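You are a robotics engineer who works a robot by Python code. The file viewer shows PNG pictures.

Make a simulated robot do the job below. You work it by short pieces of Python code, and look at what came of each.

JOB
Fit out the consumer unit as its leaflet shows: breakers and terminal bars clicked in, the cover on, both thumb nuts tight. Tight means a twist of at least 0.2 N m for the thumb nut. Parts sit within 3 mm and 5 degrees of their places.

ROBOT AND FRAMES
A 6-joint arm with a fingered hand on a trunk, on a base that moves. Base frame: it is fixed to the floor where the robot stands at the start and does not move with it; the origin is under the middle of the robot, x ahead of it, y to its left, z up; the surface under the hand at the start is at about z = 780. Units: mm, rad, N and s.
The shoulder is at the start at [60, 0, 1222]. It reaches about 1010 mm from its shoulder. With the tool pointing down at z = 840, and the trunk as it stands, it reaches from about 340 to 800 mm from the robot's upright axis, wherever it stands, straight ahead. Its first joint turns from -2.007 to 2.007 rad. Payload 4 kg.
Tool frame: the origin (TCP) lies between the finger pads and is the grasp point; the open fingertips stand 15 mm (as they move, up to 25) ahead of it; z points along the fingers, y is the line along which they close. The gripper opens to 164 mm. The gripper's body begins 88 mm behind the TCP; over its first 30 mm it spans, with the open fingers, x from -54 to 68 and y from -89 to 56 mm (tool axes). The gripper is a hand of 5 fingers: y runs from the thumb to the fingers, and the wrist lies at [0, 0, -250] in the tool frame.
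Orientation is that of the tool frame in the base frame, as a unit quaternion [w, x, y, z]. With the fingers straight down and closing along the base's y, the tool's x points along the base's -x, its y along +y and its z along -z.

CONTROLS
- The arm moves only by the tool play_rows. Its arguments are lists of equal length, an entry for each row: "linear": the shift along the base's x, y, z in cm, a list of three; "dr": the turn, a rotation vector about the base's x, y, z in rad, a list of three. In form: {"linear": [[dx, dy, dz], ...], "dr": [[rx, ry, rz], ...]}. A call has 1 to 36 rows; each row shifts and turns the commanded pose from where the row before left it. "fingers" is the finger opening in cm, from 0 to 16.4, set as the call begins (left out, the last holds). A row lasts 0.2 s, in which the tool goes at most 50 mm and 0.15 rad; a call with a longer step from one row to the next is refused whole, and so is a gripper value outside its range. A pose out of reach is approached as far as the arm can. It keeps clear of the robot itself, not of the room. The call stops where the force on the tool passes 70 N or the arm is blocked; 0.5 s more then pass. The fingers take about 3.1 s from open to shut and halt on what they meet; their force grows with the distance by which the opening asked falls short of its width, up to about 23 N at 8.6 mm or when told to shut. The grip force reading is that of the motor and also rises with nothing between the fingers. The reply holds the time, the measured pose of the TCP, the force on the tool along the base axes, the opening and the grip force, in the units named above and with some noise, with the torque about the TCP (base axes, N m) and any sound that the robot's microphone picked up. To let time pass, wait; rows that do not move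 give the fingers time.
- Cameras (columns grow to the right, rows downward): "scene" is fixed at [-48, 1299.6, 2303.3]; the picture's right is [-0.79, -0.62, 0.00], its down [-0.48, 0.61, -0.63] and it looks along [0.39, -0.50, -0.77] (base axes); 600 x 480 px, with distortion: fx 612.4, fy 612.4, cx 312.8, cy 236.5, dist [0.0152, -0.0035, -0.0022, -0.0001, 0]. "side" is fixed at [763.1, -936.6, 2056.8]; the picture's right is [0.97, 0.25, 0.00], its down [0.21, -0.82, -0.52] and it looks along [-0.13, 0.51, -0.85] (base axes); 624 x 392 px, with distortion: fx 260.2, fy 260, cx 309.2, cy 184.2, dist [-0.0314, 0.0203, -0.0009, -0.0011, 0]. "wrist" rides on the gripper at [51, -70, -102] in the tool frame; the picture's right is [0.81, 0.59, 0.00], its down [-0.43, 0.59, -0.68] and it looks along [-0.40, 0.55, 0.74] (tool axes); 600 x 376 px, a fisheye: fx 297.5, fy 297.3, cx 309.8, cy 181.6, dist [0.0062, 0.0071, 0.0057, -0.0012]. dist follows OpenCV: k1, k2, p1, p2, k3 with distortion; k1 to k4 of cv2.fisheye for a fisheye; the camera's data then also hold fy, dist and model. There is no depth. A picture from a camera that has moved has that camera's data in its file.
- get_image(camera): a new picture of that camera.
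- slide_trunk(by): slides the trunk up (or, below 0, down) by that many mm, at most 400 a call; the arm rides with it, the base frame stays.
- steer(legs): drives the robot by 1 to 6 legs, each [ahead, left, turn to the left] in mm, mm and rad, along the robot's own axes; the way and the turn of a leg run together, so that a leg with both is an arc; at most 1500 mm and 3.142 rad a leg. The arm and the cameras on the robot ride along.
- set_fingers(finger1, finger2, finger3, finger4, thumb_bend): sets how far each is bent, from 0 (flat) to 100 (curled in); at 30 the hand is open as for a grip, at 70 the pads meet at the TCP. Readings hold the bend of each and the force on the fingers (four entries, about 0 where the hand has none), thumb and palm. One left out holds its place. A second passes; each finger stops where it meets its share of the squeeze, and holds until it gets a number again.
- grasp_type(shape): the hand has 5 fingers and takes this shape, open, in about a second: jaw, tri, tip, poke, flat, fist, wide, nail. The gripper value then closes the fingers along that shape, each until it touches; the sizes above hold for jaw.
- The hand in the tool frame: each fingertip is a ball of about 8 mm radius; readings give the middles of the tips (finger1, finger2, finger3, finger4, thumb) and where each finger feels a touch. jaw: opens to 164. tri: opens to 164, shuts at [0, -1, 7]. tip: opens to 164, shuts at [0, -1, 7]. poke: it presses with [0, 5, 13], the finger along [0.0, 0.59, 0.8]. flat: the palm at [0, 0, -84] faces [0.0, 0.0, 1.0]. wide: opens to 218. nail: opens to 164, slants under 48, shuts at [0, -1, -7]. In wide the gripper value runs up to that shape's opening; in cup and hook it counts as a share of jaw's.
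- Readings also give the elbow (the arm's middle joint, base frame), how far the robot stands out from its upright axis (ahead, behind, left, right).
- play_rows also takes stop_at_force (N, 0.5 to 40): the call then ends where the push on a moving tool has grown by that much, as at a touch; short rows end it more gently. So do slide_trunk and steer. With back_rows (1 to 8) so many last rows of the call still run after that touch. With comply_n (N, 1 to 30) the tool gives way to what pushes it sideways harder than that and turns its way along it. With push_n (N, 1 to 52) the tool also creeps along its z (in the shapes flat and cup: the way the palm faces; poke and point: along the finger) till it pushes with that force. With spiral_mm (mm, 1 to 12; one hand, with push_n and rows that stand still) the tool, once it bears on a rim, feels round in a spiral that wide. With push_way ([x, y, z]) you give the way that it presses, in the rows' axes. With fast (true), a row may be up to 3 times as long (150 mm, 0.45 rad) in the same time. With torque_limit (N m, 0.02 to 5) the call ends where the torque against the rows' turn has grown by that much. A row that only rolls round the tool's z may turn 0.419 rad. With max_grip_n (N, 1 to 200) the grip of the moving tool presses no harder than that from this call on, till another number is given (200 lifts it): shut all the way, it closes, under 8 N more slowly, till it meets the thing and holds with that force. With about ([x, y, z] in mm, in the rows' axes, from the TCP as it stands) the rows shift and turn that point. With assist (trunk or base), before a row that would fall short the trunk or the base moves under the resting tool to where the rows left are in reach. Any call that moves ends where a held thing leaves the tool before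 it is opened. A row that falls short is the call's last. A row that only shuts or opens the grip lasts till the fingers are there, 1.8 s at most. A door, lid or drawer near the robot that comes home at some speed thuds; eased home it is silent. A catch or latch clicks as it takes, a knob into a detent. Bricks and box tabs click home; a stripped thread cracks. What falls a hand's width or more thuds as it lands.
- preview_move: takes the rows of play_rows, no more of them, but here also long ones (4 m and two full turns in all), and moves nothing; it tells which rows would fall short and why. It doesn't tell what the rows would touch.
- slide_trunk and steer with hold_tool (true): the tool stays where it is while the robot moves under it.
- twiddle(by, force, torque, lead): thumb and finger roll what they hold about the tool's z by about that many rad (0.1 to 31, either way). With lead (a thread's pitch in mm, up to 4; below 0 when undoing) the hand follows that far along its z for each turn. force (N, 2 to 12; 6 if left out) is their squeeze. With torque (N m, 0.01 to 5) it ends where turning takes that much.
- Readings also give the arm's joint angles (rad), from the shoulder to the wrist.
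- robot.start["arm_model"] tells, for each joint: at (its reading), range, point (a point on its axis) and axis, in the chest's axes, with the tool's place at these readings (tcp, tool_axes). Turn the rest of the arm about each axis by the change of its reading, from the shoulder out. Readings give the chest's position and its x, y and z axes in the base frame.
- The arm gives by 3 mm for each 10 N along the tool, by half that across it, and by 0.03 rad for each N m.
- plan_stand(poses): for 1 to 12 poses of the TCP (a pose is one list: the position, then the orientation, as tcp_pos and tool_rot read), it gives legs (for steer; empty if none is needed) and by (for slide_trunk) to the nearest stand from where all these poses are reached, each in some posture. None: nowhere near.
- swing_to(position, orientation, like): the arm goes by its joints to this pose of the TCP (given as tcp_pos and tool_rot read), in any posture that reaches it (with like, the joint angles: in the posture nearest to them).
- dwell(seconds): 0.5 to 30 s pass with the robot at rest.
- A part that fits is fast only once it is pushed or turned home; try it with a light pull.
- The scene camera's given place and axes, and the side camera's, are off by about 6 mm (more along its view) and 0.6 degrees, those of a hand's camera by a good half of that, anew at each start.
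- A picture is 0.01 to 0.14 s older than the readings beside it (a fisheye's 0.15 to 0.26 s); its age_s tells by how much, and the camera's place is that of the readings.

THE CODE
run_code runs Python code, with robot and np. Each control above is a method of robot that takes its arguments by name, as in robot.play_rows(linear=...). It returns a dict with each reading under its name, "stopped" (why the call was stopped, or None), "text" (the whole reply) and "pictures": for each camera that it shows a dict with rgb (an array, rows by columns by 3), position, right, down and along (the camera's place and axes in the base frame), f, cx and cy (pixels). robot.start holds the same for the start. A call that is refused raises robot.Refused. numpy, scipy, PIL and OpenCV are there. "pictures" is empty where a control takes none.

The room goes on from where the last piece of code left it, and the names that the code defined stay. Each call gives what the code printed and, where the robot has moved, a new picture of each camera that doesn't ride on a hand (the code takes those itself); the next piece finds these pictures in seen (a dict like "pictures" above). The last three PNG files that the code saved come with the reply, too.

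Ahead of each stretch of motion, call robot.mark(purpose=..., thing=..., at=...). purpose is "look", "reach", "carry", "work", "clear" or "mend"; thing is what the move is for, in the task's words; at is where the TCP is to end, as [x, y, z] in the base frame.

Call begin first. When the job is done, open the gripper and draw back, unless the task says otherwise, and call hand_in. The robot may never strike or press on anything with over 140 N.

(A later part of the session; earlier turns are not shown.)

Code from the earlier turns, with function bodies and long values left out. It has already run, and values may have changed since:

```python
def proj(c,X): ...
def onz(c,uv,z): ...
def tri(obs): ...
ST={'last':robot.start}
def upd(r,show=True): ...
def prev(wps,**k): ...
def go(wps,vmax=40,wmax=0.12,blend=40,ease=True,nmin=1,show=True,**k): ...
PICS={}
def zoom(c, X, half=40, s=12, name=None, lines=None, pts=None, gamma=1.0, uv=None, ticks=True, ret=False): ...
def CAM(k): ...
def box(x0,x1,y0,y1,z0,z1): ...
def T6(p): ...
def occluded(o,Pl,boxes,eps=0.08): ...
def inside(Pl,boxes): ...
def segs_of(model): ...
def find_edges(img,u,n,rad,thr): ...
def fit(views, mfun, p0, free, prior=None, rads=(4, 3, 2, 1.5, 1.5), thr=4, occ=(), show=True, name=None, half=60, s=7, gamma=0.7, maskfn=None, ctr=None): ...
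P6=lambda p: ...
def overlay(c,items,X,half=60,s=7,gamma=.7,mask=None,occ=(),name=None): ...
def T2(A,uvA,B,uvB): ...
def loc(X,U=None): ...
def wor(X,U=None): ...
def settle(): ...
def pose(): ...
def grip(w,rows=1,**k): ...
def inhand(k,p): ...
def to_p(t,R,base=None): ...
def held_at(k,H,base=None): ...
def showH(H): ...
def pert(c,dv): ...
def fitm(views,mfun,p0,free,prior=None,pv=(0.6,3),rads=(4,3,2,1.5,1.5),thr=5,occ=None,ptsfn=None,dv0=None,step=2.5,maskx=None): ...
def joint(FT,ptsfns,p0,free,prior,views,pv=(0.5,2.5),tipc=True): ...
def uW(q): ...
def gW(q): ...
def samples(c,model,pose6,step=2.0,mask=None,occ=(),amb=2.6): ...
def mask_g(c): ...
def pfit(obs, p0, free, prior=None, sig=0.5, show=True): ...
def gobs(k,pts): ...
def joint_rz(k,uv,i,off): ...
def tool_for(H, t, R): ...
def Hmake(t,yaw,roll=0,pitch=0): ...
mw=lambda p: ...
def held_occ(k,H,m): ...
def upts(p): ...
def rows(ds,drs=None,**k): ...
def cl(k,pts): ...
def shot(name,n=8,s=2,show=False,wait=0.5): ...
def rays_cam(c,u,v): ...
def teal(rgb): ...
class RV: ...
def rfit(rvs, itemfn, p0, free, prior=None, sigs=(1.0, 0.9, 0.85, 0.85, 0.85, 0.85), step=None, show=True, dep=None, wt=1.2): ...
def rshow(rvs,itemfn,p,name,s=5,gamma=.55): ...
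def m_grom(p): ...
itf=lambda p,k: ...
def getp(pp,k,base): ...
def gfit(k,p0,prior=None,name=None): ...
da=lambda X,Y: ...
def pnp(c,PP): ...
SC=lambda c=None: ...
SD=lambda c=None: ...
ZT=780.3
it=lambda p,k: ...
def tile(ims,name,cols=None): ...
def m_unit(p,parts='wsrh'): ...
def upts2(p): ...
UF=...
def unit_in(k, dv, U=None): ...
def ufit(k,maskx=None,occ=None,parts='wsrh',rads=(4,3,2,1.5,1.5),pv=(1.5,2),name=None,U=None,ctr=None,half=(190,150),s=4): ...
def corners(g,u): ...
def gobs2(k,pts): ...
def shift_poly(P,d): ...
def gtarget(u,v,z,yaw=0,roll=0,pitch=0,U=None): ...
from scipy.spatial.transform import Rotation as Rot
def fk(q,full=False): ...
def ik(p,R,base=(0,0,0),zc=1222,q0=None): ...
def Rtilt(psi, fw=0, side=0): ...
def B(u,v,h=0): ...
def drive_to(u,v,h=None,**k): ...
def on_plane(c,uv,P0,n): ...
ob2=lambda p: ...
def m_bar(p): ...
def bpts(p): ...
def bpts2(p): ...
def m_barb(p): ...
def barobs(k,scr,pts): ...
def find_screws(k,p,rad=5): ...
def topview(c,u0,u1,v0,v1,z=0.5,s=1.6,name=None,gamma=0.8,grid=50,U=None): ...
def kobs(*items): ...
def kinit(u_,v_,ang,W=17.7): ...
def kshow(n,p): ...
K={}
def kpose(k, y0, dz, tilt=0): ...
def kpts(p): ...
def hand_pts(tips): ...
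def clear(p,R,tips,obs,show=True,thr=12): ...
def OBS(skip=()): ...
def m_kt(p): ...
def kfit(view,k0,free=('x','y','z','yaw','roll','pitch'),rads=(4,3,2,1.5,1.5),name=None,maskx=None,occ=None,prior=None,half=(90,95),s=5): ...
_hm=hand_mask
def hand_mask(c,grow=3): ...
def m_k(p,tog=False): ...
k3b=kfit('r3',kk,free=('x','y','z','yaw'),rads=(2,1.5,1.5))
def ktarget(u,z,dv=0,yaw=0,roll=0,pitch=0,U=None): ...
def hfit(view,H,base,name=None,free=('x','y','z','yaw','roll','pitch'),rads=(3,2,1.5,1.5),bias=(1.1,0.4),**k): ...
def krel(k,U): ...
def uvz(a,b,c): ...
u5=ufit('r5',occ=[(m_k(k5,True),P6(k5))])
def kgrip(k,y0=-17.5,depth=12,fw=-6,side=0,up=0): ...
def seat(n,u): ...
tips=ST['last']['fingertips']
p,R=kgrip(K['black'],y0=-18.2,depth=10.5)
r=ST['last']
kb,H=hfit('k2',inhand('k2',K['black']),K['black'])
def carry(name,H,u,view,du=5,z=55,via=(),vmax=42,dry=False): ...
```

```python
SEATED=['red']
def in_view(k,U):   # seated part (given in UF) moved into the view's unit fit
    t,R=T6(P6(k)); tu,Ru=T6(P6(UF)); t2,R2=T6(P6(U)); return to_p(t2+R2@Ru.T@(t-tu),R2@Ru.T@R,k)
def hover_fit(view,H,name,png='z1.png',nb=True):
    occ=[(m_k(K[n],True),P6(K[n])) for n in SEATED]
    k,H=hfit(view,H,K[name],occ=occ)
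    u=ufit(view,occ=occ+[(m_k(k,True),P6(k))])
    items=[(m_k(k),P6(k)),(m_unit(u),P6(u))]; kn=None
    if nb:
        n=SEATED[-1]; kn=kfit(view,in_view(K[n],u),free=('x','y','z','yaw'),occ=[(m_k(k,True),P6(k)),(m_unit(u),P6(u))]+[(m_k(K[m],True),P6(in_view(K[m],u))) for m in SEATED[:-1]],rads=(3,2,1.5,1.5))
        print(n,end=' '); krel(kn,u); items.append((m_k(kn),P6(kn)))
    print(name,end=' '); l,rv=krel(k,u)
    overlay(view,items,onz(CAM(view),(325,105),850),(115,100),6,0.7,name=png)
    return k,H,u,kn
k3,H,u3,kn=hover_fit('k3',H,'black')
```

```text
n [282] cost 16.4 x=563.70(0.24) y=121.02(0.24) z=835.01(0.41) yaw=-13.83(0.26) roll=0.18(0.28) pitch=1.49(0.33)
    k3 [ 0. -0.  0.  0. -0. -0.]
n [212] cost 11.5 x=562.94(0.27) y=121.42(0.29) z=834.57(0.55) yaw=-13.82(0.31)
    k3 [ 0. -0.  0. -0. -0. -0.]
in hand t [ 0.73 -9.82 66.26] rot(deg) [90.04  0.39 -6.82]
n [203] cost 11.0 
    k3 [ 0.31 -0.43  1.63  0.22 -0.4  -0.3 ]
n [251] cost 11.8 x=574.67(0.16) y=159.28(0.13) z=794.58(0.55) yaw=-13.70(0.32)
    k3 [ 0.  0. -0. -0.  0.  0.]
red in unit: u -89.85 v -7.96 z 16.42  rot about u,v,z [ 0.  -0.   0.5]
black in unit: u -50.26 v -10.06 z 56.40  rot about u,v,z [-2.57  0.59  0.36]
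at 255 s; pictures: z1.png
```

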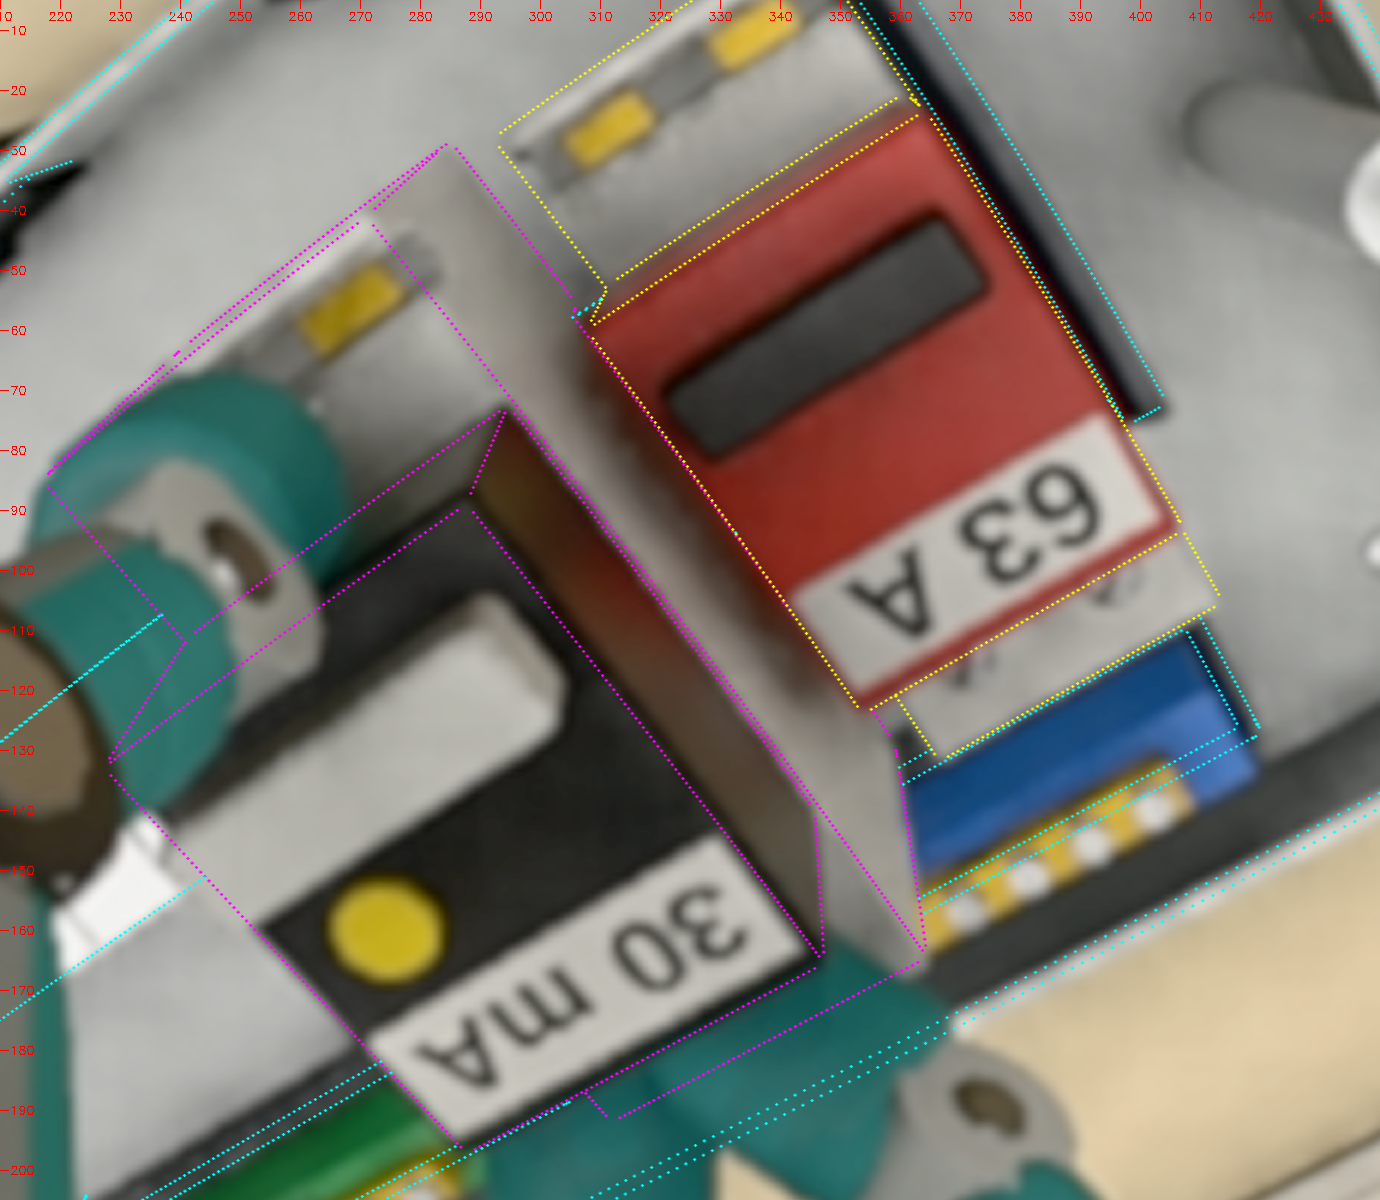

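```python
cand=[]
for nm,c in PICS.items():
    if c.get('model')!='fisheye': continue
    for n in('yellow','blue','greenB','greenA','orange2'):
        k=K[n]; t,R=T6(P6(k)); d=np.array(c['position'])-t; dl=R.T@d; uv=proj(c,t)
        if 20<uv[0]<580 and 10<uv[1]<366 and np.dot(-d,c['along'])>0:
            D=np.linalg.norm(d); res=297/D*abs(dl[1])/np.hypot(dl[1],dl[2])
            try: m=_hm(c,1)[int(uv[1]),int(uv[0])]
            except Exception: m=False
            if not m: cand.append((round(res,2),nm,n,uv.round(0).tolist()))
cand.sort(reverse=True); print(cand[:8])
ims=[]
for res,nm,n,uv in cand[:4]:
    ims.append(zoom(PICS[nm],None,(50,40),9,uv=uv,gamma=.7))
tile(ims,'z1.png',2)
```

```text
[(np.float64(0.96), 'g3r', 'blue', [284.0, 265.0]), (np.float64(0.93), 'g3q', 'blue', [283.0, 259.0]), (np.float64(0.92), 'g2k', 'blue', [276.0, 227.0]), (np.float64(0.91), 'b2f', 'greenB', [91.0, 197.0]), (np.float64(0.89), 'g2j', 'blue', [262.0, 233.0]), (np.float64(0.88), 'g3p', 'blue', [285.0, 236.0]), (np.float64(0.88), 'b2e', 'greenB', [90.0, 202.0]), (np.float64(0.87), 'b2d', 'greenB', [89.0, 202.0])]
at 255 s; pictures: z1.png
```

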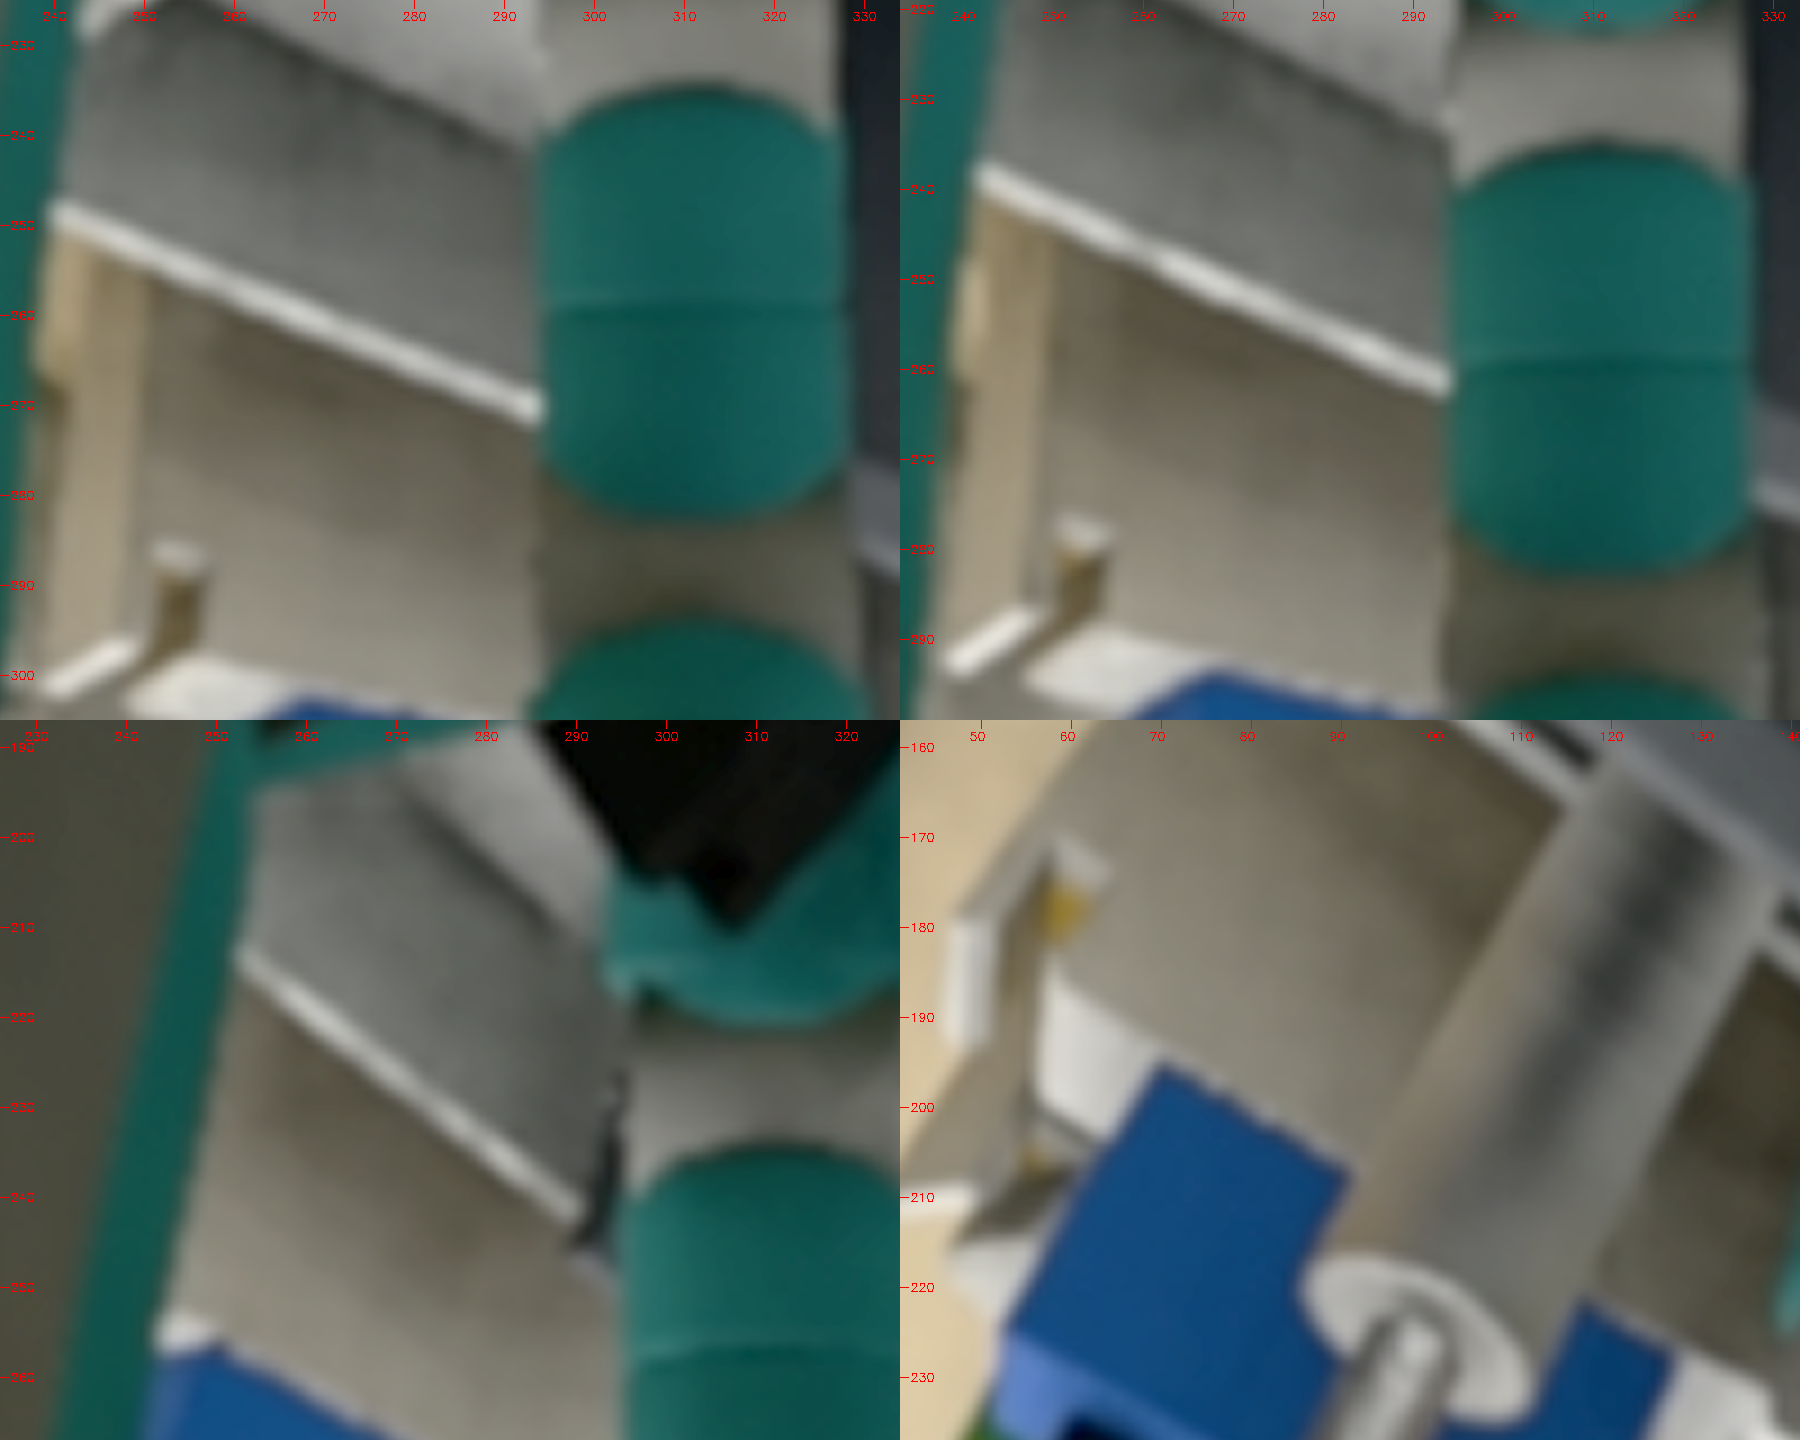

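```python
cy=[c for c in cand if c[2] in('yellow','orange2','greenA')]; print(cy[:8])
ims=[]
for res,nm,n,uv in [c for c in cy if c[2]=='yellow'][:2]:
    X=[K[n]['x'],K[n]['y'],800]
    ims.append(zoom(PICS[nm],X,(50,42),9,gamma=.8)); ims.append(overlay(nm,[(m_k(K[n]),P6(K[n]))],X,(50,42),9,.8))
tile(ims,'z1.png',2)
```

```text
[(np.float64(0.8), 'k2', 'orange2', [282.0, 254.0]), (np.float64(0.61), 'g2y', 'greenA', [264.0, 320.0]), (np.float64(0.59), 'g2w', 'greenA', [263.0, 298.0]), (np.float64(0.58), 'g2x', 'greenA', [263.0, 305.0]), (np.float64(0.58), 'g2v', 'greenA', [264.0, 292.0]), (np.float64(0.58), 'g1o', 'greenA', [246.0, 326.0]), (np.float64(0.57), 'g2u', 'greenA', [266.0, 290.0]), (np.float64(0.57), 'g2t', 'greenA', [268.0, 289.0])]
at 255 s; pictures: z1.png
```

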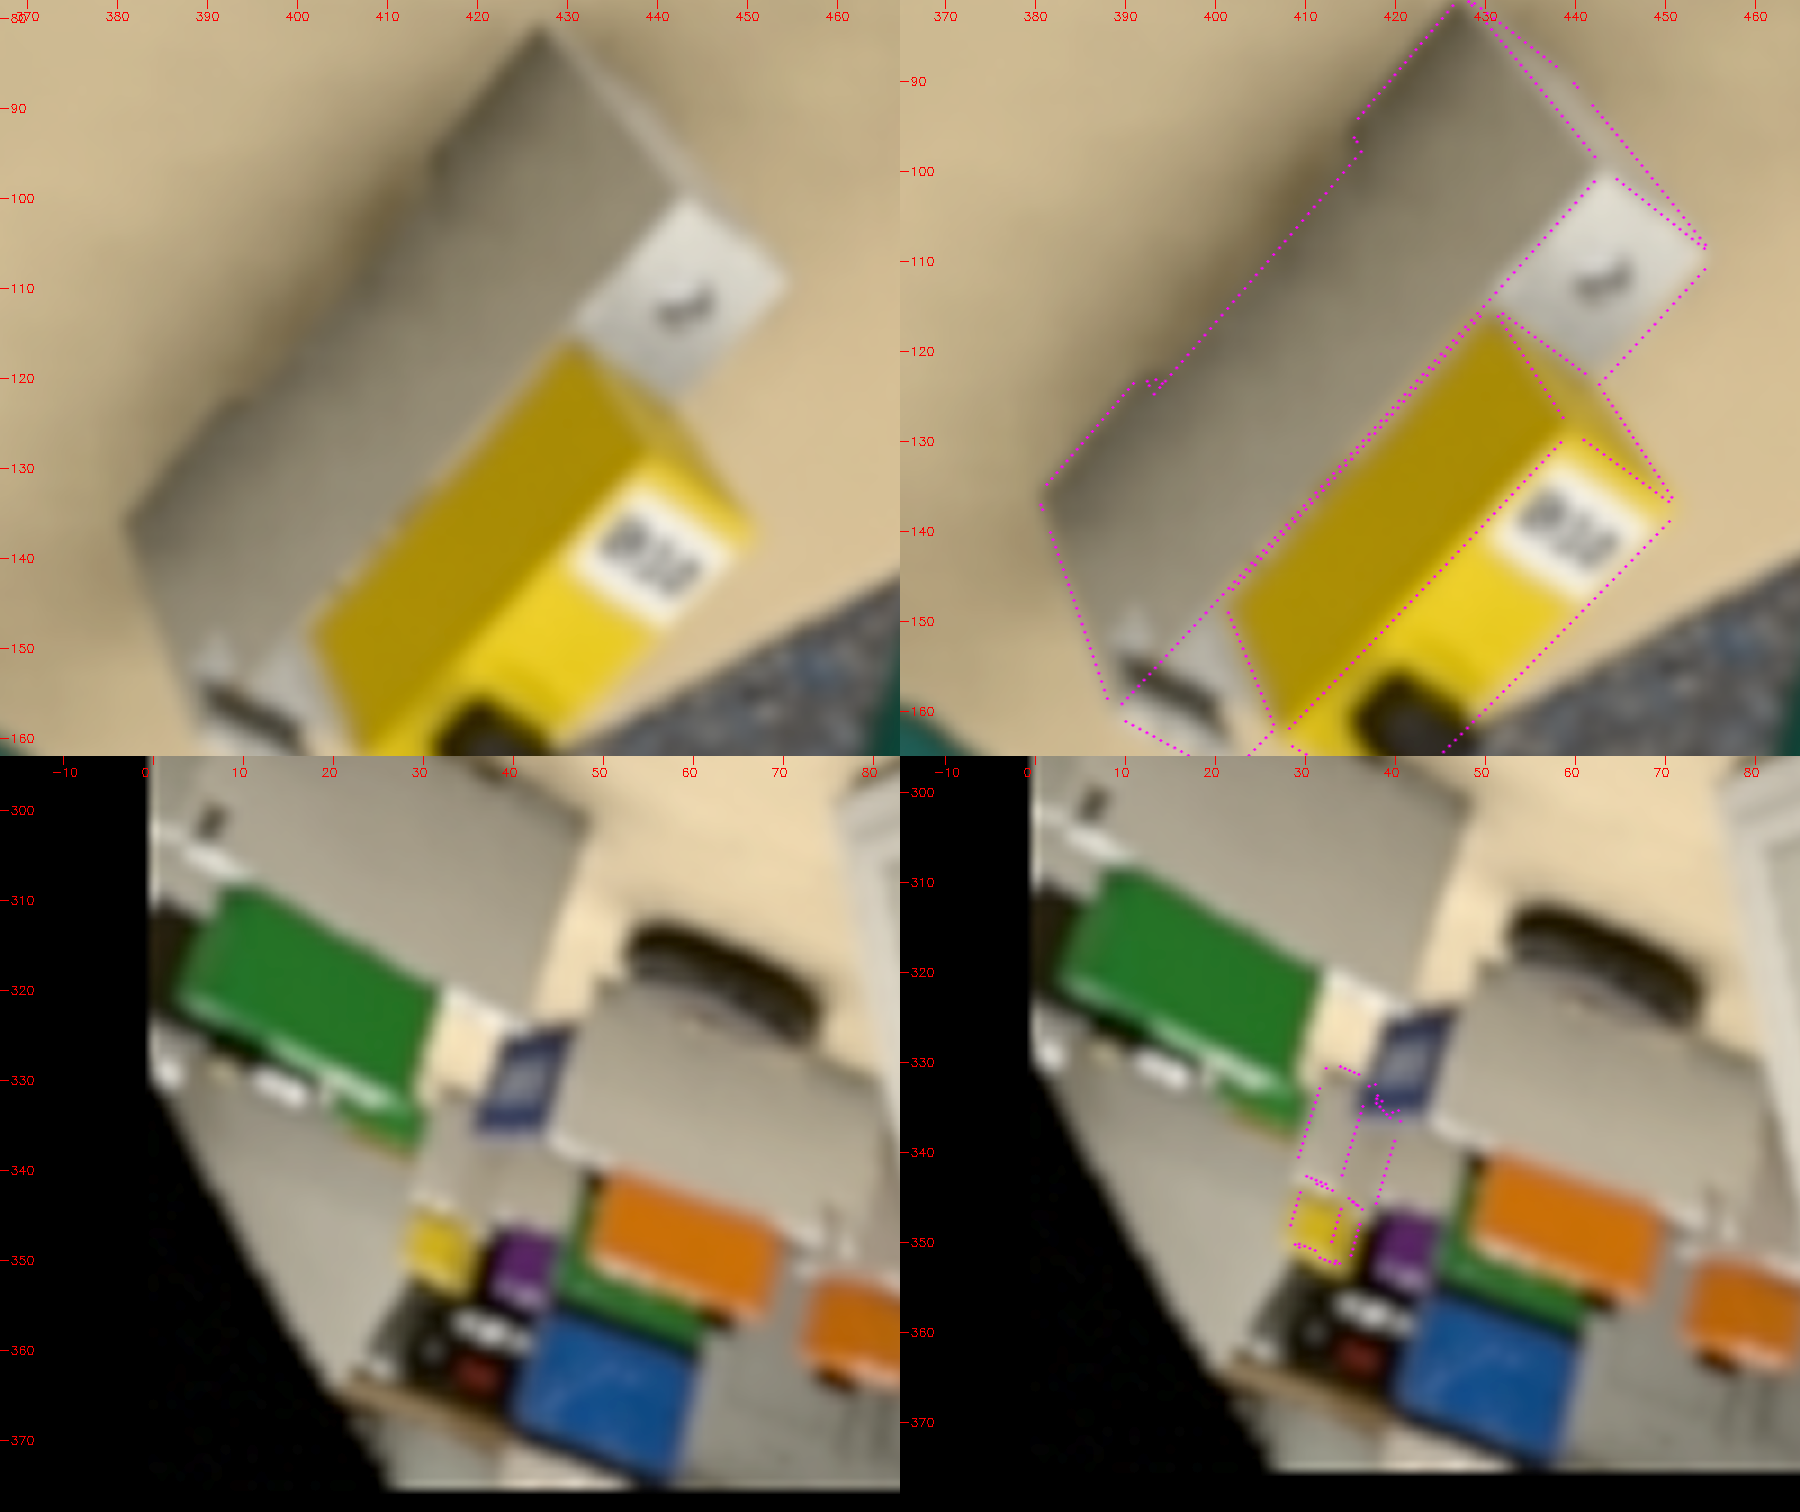

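```python
hfit.__defaults__=(None,('x','y','z','yaw','roll','pitch'),(3,2,1.5,1.5),(0.0,0.4))
k3,H,u3,kn=hover_fit('k3',H,'black')
def insert(name,H,U,u,zseat,dv=-0.3,du=1.5,f=10,roll=0,dry=False,yaw=0.2):
    p0,R0_=pose()
    pa,Ra=tool_for(H,*ktarget(u+du+0.7,zseat+22,dv,yaw,U=U,roll=roll)); pb,_=tool_for(H,*ktarget(u+du*0.3,zseat+8.5,dv,yaw,U=U,roll=roll)); pc,_=tool_for(H,*ktarget(u,zseat+6,dv,yaw,U=U,roll=roll))
    print('move',loc(pc,UF)-loc(p0,UF),'turn',np.degrees(Rot.from_matrix(Ra@R0_.T).as_rotvec()))
    if dry: return
    robot.mark(purpose='carry',thing=name,at=(pc-[0,0,6]).round().tolist())
    r=go([(pa,Ra),(pb,Ra),(pc,Ra)],vmax=11,blend=3)
    if abs(r['wrist_force'][2])>6: print('early contact'); return r
    robot.mark(purpose='work',thing=name,at=(pc-[0,0,6]).round().tolist())
    r=rows([uvz(0,0,-3)]*6,stop_at_force=f)
    return r
r=insert('black RCD',H,u3,-54.0,15.5)
```

```text
n [239] cost 11.9 x=562.77(0.47) y=121.29(0.31) z=835.63(0.49) yaw=-13.92(0.29) roll=-0.41(0.28) pitch=2.19(0.51)
    k3 [ 0.  0. -0. -0. -0. -0.]
n [239] cost 12.5 x=562.92(0.19) y=121.33(0.23) z=835.35(0.44) yaw=-13.81(0.27)
    k3 [-0. -0.  0. -0. -0. -0.]
in hand t [ 0.64 -9.94 65.49] rot(deg) [90.06 -0.21 -7.22]
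n [203] cost 11.4 
    k3 [ 0.31 -0.43  1.64  0.25 -0.27 -0.38]
n [251] cost 11.6 x=574.67(0.15) y=159.29(0.13) z=794.57(0.55) yaw=-13.71(0.32)
    k3 [ 0.  0. -0. -0.  0.  0.]
red in unit: u -89.84 v -7.96 z 16.41  rot about u,v,z [ 0.   -0.    0.48]
black in unit: u -50.15 v -10.06 z 57.19  rot about u,v,z [-2.16 -0.01  0.38]
move [ -3.75  -0.08 -34.95] turn [-0.51 -2.13 -0.18]
t 256.0 tcp [583.9 118.8 860.8] psi -104.3 z [-0.13  0.04 -0.99] F [ 0.  -0.1 -1.9] M [-0.04 -0.02  0.03] open 99.9 grip 12.5 ff [0.0, 6.6, 8.0, 0.0, 10.0, 0.0] stop None
   >> touch: [-, [5.3, 5.2, 5.2], [-5.0, 5.4, 6.0], -, [0.4, -42.2, 10.5]] | joints allow a turn about the tool's z of: [2.094, -3.84]
t 257.6 tcp [585.8 117.6 855.2] psi -104.2 z [-0.13  0.04 -0.99] F [-0.9 -2.  -0.6] M [0.01 0.05 0.11] open 99.9 grip 12.6 ff [0.0, 7.0, 8.2, 0.0, 9.8, 0.0] stop stopped in row 6: the force on the tool changed by as much as was asked; the commanded pose now lies on the row's line, as far along as the tool got
   >> touch: [-, [4.0, 5.2, 5.8], [-4.4, 4.8, 6.0], -, [0.2, -42.0, 8.9]] | joints allow a turn about the tool's z of: [2.094, -3.84] | heard: snap | stopped in row 6: the force on the tool changed by as much as was asked; the commanded pose now lies on the row's line, as far along as the tool got
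at 258 s; pictures: scene, side, z1.png
```

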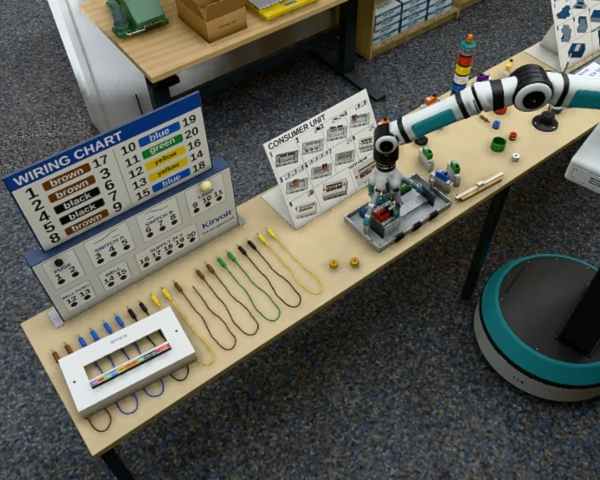

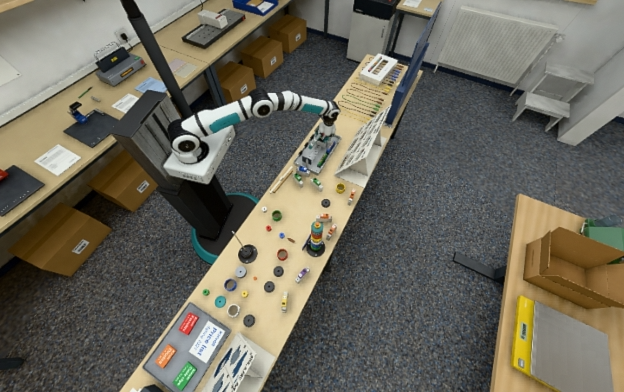

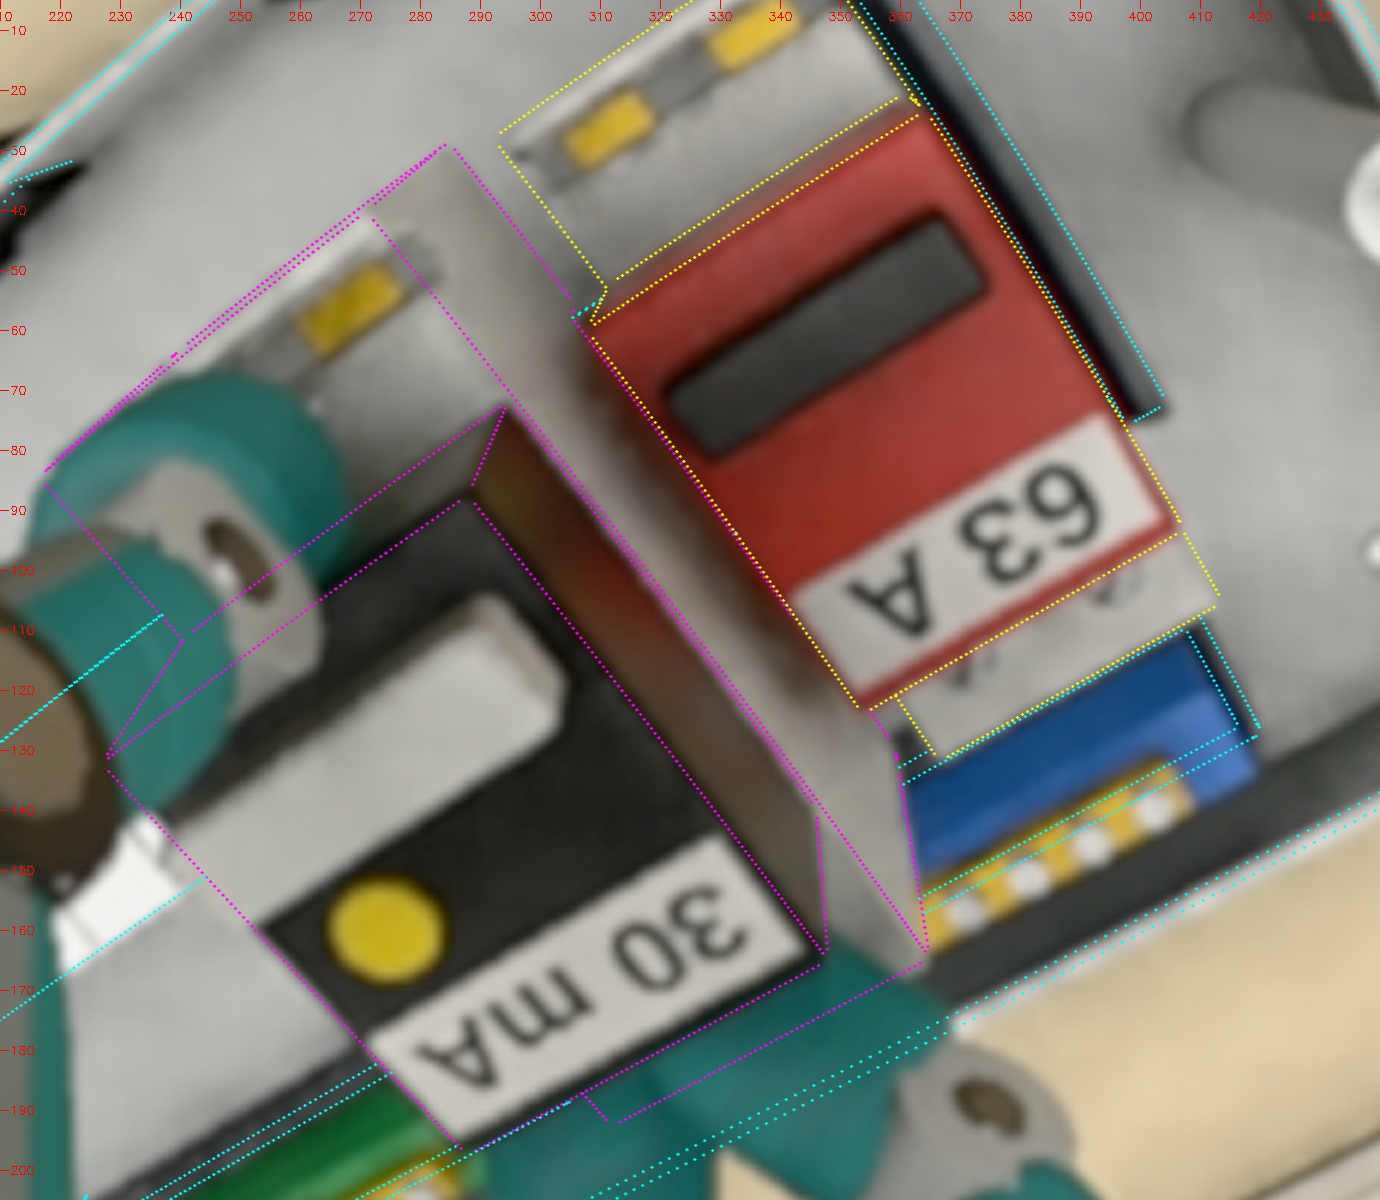

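```python
def pull(d=5.5):
    r=rows([uvz(0,0,d/2),uvz(0,0,d/2),uvz(0,0,0),uvz(0,0,0)]); return r
def seat_fit(view,H,name,png='z1.png'):
    occ=[(m_k(K[n],True),P6(K[n])) for n in SEATED]; k0=held_at(view,H,K[name])
    u=ufit(view,occ=occ+[(m_k(k0,True),P6(k0))])
    occ=[(m_k(K[n],True),P6(in_view(K[n],u))) for n in SEATED]+[(m_unit(u),P6(u))]
    k0.update(roll=0,pitch=0); t=T6(P6(held_at(view,H,K[name])))
    c=t[0]+t[1]@[0,0,55]; k0.update(x=c[0],y=c[1],z=c[2]-55)
    ST['thumbonly']=True
    try:
        k=kfit(view,k0,free=('x','y','z','yaw'),occ=occ,rads=(3,2,1.5,1.5))
        n=SEATED[-1]; kn=kfit(view,in_view(K[n],u),free=('x','y','z','yaw'),occ=[(m_k(k,True),P6(k))]+occ[:-2]+occ[-1:],rads=(3,2,1.5,1.5))
    finally: ST['thumbonly']=False
    print(n,end=' '); krel(kn,u); print(name,end=' '); krel(k,u)
    overlay(view,[(m_k(k),P6(k)),(m_k(kn),P6(kn))],onz(CAM(view),(330,115),850),(115,100),6,0.7,name=png)
    return k,u,kn
r=pull()
c=shot('k4',wait=0)
k4,u4,kn=seat_fit('k4',H,'black')
```

```text
t 258.5 tcp [582.8 118.  856.3] psi -104.3 z [-0.12  0.04 -0.99] F [ 0.6 -0.3 -9.9] M [-0.06 -0.18  0.03] open 99.8 grip 11.9 ff [0.0, 6.9, 7.9, 0.0, 8.7, 0.0] stop None
   >> mean force: [0.93, -0.61, -8.48] | touch: [-, [4.5, 5.6, 4.6], [-5.2, 7.0, 4.7], -, [-0.3, -40.6, 10.3]] | joints allow a turn about the tool's z of: [2.094, -3.84]
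k4 rest tcp [584.32 118.99 856.86] psi -104.35 z [-121.5   36.2]
n [266] cost 13.9 
    k4 [-0.64 -0.93  0.6   0.14  0.39 -0.09]
n [150] cost 9.4 x=566.87(0.25) y=125.00(0.34) z=793.85(0.59) yaw=-15.14(0.46)
    k4 [ 0. -0. -0. -0. -0. -0.]
n [354] cost 21.1 x=575.58(0.12) y=159.91(0.08) z=794.45(0.32) yaw=-14.35(0.22)
    k4 [ 0. -0. -0. -0.  0.  0.]
red in unit: u -89.84 v -8.14 z 15.25  rot about u,v,z [ 0.   -0.   -0.17]
black in unit: u -53.86 v -8.03 z 14.66  rot about u,v,z [-0.   -0.02 -0.96]
at 259 s; pictures: scene, side, z1.png
```

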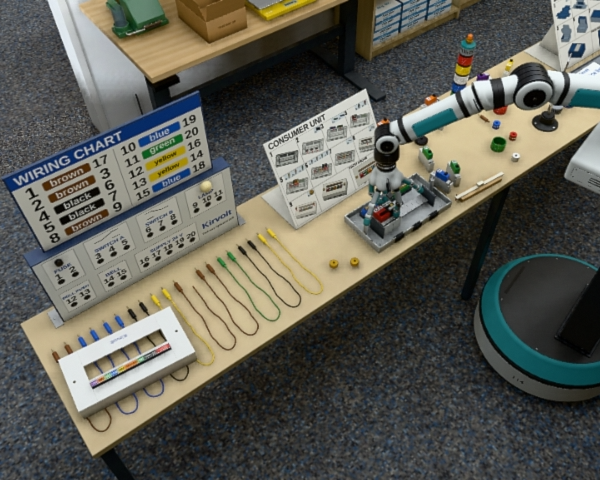

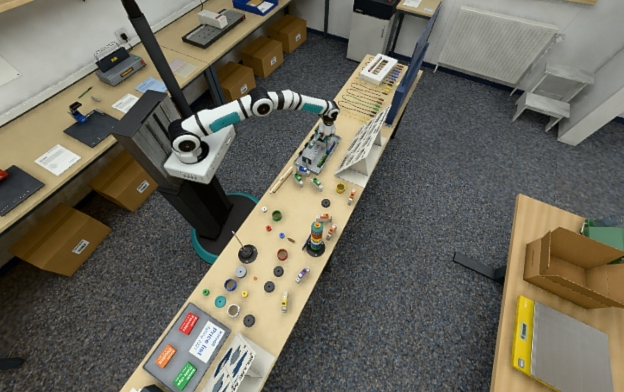

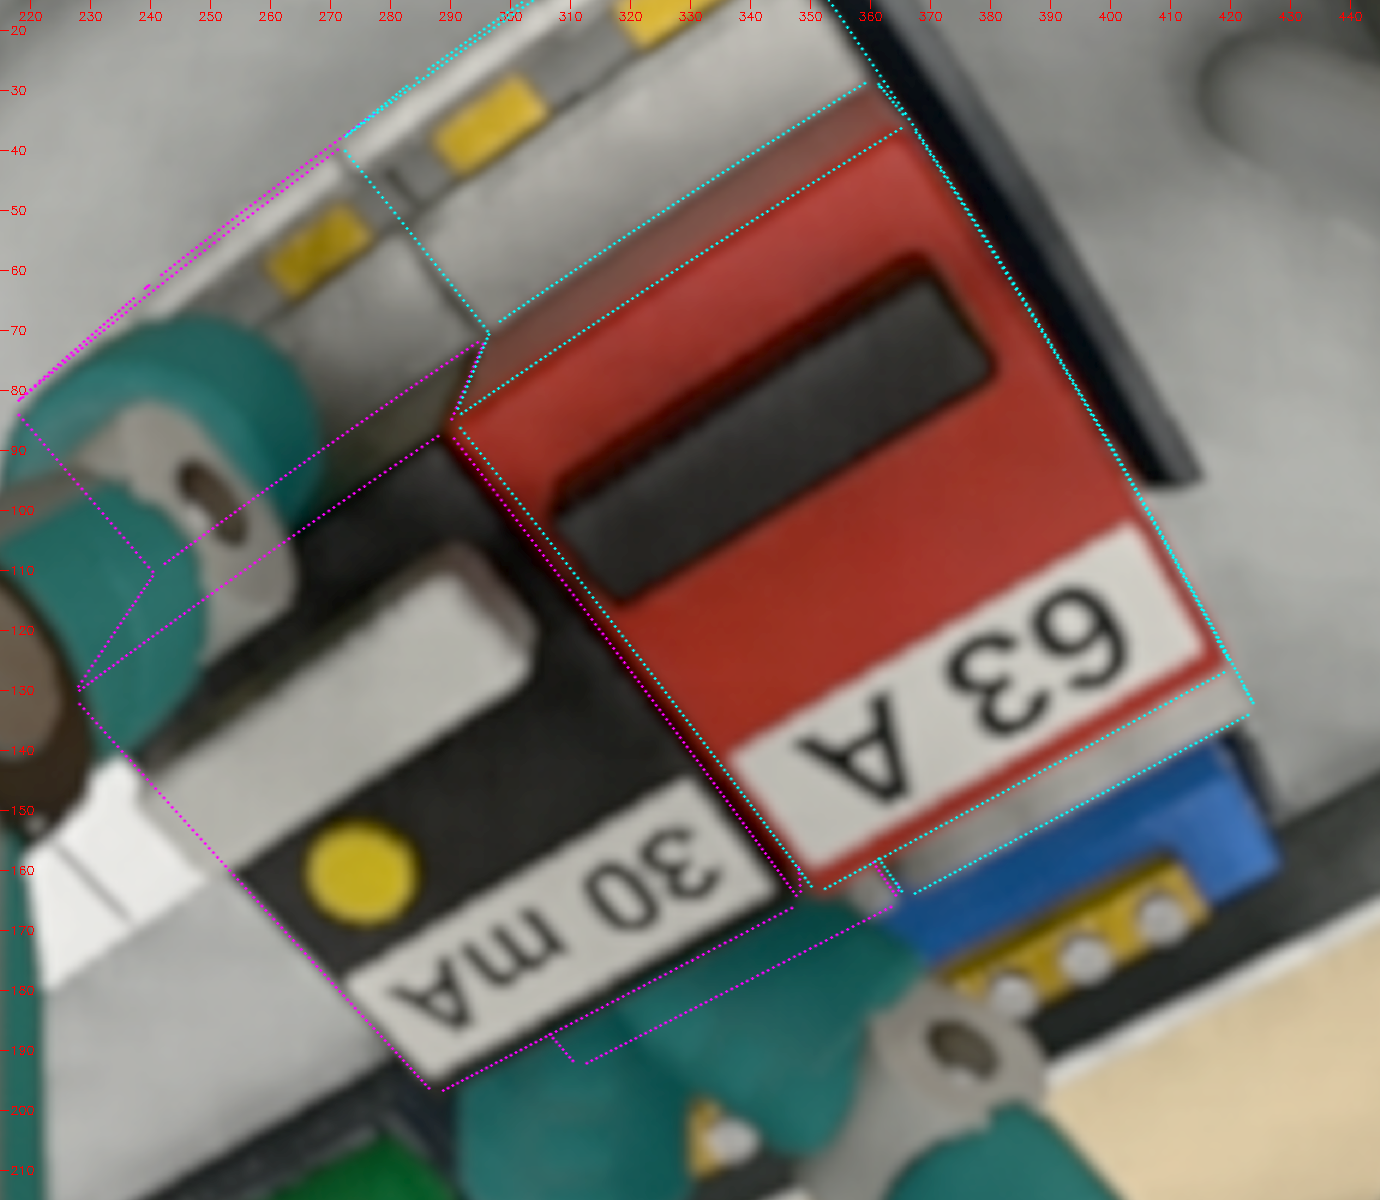

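```python
SEATED=['red','black']
def seat(n,u):
    t,R=ktarget(u+0.1,14.2,-0.55); K[n]=to_p(t,R,K[n])
seat('red',-90); seat('black',-54)
ims=[]
for v_ in('r4','r5','k3'):
    ims.append(zoom(PICS[v_],wor([-140,-4,70],UF),(26,26),11,gamma=.8))
tile(ims,'z1.png')
```

```text
at 259 s; pictures: z1.png
```

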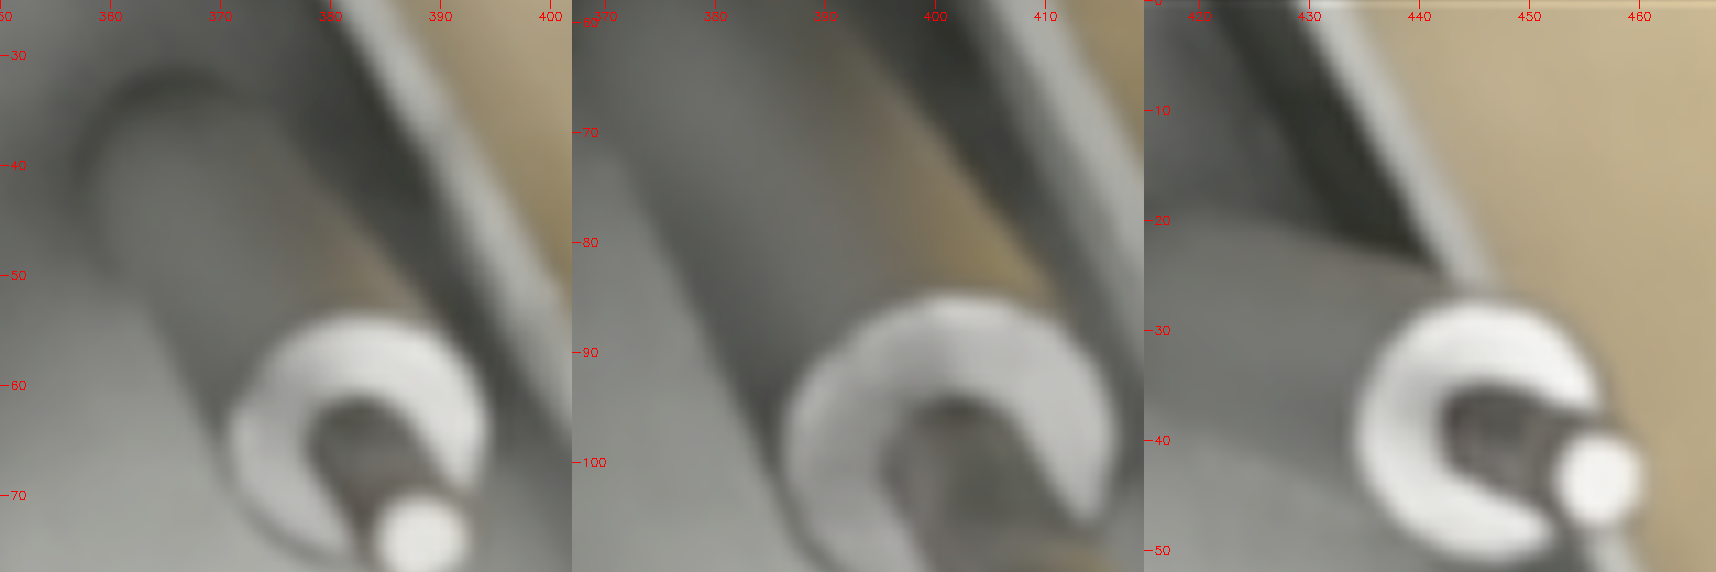

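```python
def camU(view,U):
    # the view's camera moved so that its unit fit U coincides with UF
    c=dict(CAM(view)); t2,R2=T6(P6(U)); tu,Ru=T6(P6(UF)); Q=Ru@R2.T
    c['position']=tu+Q@(np.array(c['position'])-t2)
    for k in('right','down','along'): c[k]=Q@np.array(c[k])
    return c
u4r=ufit('r4',occ=[(m_k(held_at('r4',inhand('r3',k3b),K['red']),True),P6(held_at('r4',inhand('r3',k3b),K['red'])))])
cs=[camU('r4',u4r),camU('r5',u5),camU('k3',u3)]
X,e=tri(list(zip(cs,[(382.7,65),(401.3,98.8),(445.8,39)]))); print('post top',loc(X,UF),e,'r',11.7*np.linalg.norm(X-cs[0]['position'])/297.5)
X,e=tri(list(zip(cs,[(388.3,74),(411,116),(456.4,43.6)]))); print('stud top',loc(X,UF),e,'r',4.1*np.linalg.norm(X-cs[0]['position'])/297.5)
def OBS(skip=()):
    o={n:(m_k(k,True),P6(k)) for n,k in K.items() if n not in skip}
    B=m_unit(UF)[0]+[box(s*140-7,s*140+7,-7,7,0,66) for s in(-1,1)]+[box(s*140-3,s*140+3,-3,3,0,85) for s in(-1,1)]+[box(-110,110,54,66,0,42)]
    o['unit']=(B,P6(UF))
    o['misc']=([box(523,573,247,297,0,310),box(500,590,205,235,0,60),box(730,740,-20,-10,0,300),box(187,397,-100,-67,0,45)],P6(UF))
    return o
TIPG=[[112.1,-35.6,-11.5],[6,8.3,3],[-6.1,9,3.5],[-111.4,-36.5,-10.1],[0.7,-46.8,13.8]]
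TIPO=[[112.1,-35.6,-11.5],[11.7,16,7],[-11.7,16,7],[-111.4,-36.5,-10.1],[0,-54.6,6]]
order=[('greenA',-27),('orange1',-9),('orange2',9),('yellow',27),('blue',45),('greenB',63),('orange3',81),('purple',99)]
K0={n:dict(k) for n,k in K.items()}
for n,u in order:
    for side in(0,4,6,-4):
        p,R=kgrip(K[n],-19,9.5,-6,side); a=clear(p,R,TIPO,OBS([n]),False,8)
        kk=to_p(*ktarget(u,14.2,-.55),K[n]); p,R=kgrip(kk,-19,10.5,-7,side); b=clear(p,R,TIPG,OBS([n]),False,6)
        print(n,side,'pick',a,'| place',[x for x in b if x[1] in('f1','f4')])
    seat(n,u)
K.update(K0)
```

```text
n [293] cost 16.9 
    r4 [-0.17  0.21  0.49 -0.16 -0.14 -0.01]
post top [-142.82    0.93   72.18] [array([ 0.1, -0.2]), array([0.3, 0.4]), array([-0.3, -0.1])] r 6.8374664940862715
stud top [-142.8     0.88   88.91] [array([ 0.2, -0.1]), array([0.2, 0.3]), array([-0.4, -0.2])] r 2.1798505625769042
greenA 0 pick [] | place []
greenA 4 pick [] | place []
greenA 6 pick [] | place []
greenA -4 pick [] | place []
orange1 0 pick [] | place []
orange1 4 pick [] | place []
orange1 6 pick [] | place []
orange1 -4 pick [] | place [('red', 'f1', 3.8)]
orange2 0 pick [] | place [('red', 'f1', -5.1)]
orange2 4 pick [] | place [('red', 'f1', 2.6)]
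orange2 6 pick [] | place []
orange2 -4 pick [] | place [('red', 'f1', -8.3)]
yellow 0 pick [] | place [('red', 'f1', -5.1)]
yellow 4 pick [] | place [('red', 'f1', 2.6)]
yellow 6 pick [] | place []
yellow -4 pick [] | place [('red', 'f1', -8.3), ('black', 'f1', 3.8)]
blue 0 pick [] | place [('red', 'f1', -0.5), ('black', 'f1', -5.1)]
blue 4 pick [] | place [('red', 'f1', 5.6), ('black', 'f1', 2.6)]
blue 6 pick [] | place []
blue -4 pick [] | place [('red', 'f1', -2.7), ('black', 'f1', -8.3)]
greenB 0 pick [] | place [('black', 'f1', -5.1)]
greenB 4 pick [] | place [('black', 'f1', 2.6)]
greenB 6 pick [] | place []
greenB -4 pick [] | place [('black', 'f1', -8.3), ('greenA', 'f1', 3.8)]
orange3 0 pick [] | place [('black', 'f1', -0.5), ('greenA', 'f1', -5.1)]
orange3 4 pick [] | place [('black', 'f1', 5.6), ('greenA', 'f1', 2.6)]
orange3 6 pick [] | place []
orange3 -4 pick [] | place [('black', 'f1', -2.7), ('greenA', 'f1', -8.3), ('orange1', 'f1', 3.8)]
purple 0 pick [] | place [('greenA', 'f1', -0.5), ('orange1', 'f1', -5.1)]
purple 4 pick [] | place [('greenA', 'f1', 5.6), ('orange1', 'f1', 2.6)]
purple 6 pick [] | place []
purple -4 pick [] | place [('greenA', 'f1', -2.7), ('orange1', 'f1', -8.3), ('orange2', 'f1', 3.8)]
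at 259 s; pictures: none, as the robot has not moved
```

```python
def OBS(skip=()):
    o={n:(m_k(k,True),P6(k)) for n,k in K.items() if n not in skip}
    B=m_unit(UF)[0]+[box(s*142.8-7,s*142.8+7,-6,8,0,72.2) for s in(-1,1)]+[box(s*142.8-2.5,s*142.8+2.5,-2,3.4,0,89) for s in(-1,1)]+[box(-110,110,54,66,0,42)]
    o['unit']=(B,P6(UF))
    o['misc']=([box(523,573,247,297,0,310),box(500,590,205,235,0,60),box(730,740,-20,-10,0,300),box(187,397,-100,-67,0,45)],P6(UF))
    return o
def fetch(prevname,n,label,view,via=(),side=0,vmax=45,dry=False,up=46,last=(-60,-20)):
    p0,_=pose(); l0=loc(p0,UF)
    pb,Rb=kgrip(K[n],-19,9.5,-6,side,up=up); lb=loc(pb,UF)
    wps=[(wor([l0[0],l0[1],128],UF),None)]+(list(via) if len(via) else [(wor([l0[0]+50,l0[1]+5,135],UF),None)])+[(wor([lb[0]+last[0],lb[1]+last[1],128],UF),Rb),(pb,Rb)]
    r=prev(wps,vmax=vmax,blend=25)
    if dry or 'every row is in reach' not in r['text']: return wps
    robot.mark(purpose='clear',thing=prevname,at=(p0+[0,0,50]).round().tolist())
    r=upd(robot.set_fingers(finger2=64,finger3=64,thumb_bend=47)); print(r['fingertips'])
    robot.mark(purpose='reach',thing=label,at=kgrip(K[n],-19,9.5,-6,side)[0].round().tolist())
    r=go(wps,vmax=vmax,blend=25)
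    c=shot(view,show=True); r=ST['last']; print(r['bend'],r['fingertips'])
    K[n]=kfit(view,K[n],free=('x','y','z','yaw'),prior=dict(z=0.7),name='z1.png',half=(75,80),s=5,rads=(6,4,3,2,1.5,1.5)); kshow(n,K[n])
fetch('black RCD','greenA','green breaker','ga1')
```

```text
10 rows: every row is in reach
fingertips at the last pose, as now bent (base frame): [[657.0, -81.0, 909.0], [640.0, -194.0, 891.0], [634.0, -205.0, 891.0], [543.0, -273.0, 908.0], [589.0, -171.0, 886.0]]
t 259.8 tcp [583.9 118.4 860.6] psi -104.3 z [-0.13  0.04 -0.99] F [0.  0.6 0.2] M [ 0.02 -0.02 -0.03] open 99.4 grip 0.1 ff [0.1, 0.1, 0.0, 0.0, 0.0, 0.0] stop None
   >> mean force: [0.22, -0.04, -2.13]
[[112.1, -35.6, -11.5], [12.2, 15.9, 6.6], [-11.2, 16.8, 7.6], [-111.4, -36.5, -10.1], [-0.3, -56.3, 6.8]]
t 262.3 tcp [ 628.9 -195.6  889.2] psi -120.7 z [-0.09  0.05 -0.99] F [ 0.9 -0.1  0.4] M [-0.01 -0.02  0.  ] open 99.4 grip 0.1 ff [0.0, 0.1, 0.1, 0.1, 0.1, 0.0] stop None
   >> joints allow a turn about the tool's z of: [2.269, -3.665]
t 262.8 tcp [ 629.1 -195.2  889.3] psi -120.7 z [-0.09  0.05 -0.99] F [-0.3  0.4 -0.3] M [-0.04  0.01 -0.02] open 99.4 grip 0.1 ff [0.1, 0.0, 0.0, 0.0, 0.0, 0.1] stop None
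   >> mean force: [-0.6, 0.16, 0.11]
ga1 rest tcp [ 629.53 -195.    889.63] psi -120.69 z [-85.4  51.5]
[1.0, 64.0, 64.0, 5.0, 47.0] [[112.1, -35.6, -11.5], [11.4, 16.9, 7.5], [-11.2, 16.8, 7.6], [-111.4, -36.5, -10.1], [-0.3, -56.3, 6.8]]
n [245] cost 11.6 x=611.86(0.15) y=-183.68(0.25) z=780.84(0.54) yaw=-31.23(0.37)
    ga1 [ 0. -0. -0. -0. -0.  0.]
greenA u 233.2 v 111.7 ang 73.0
at 263 s; pictures: scene, side, ga1.png, z1.png
```

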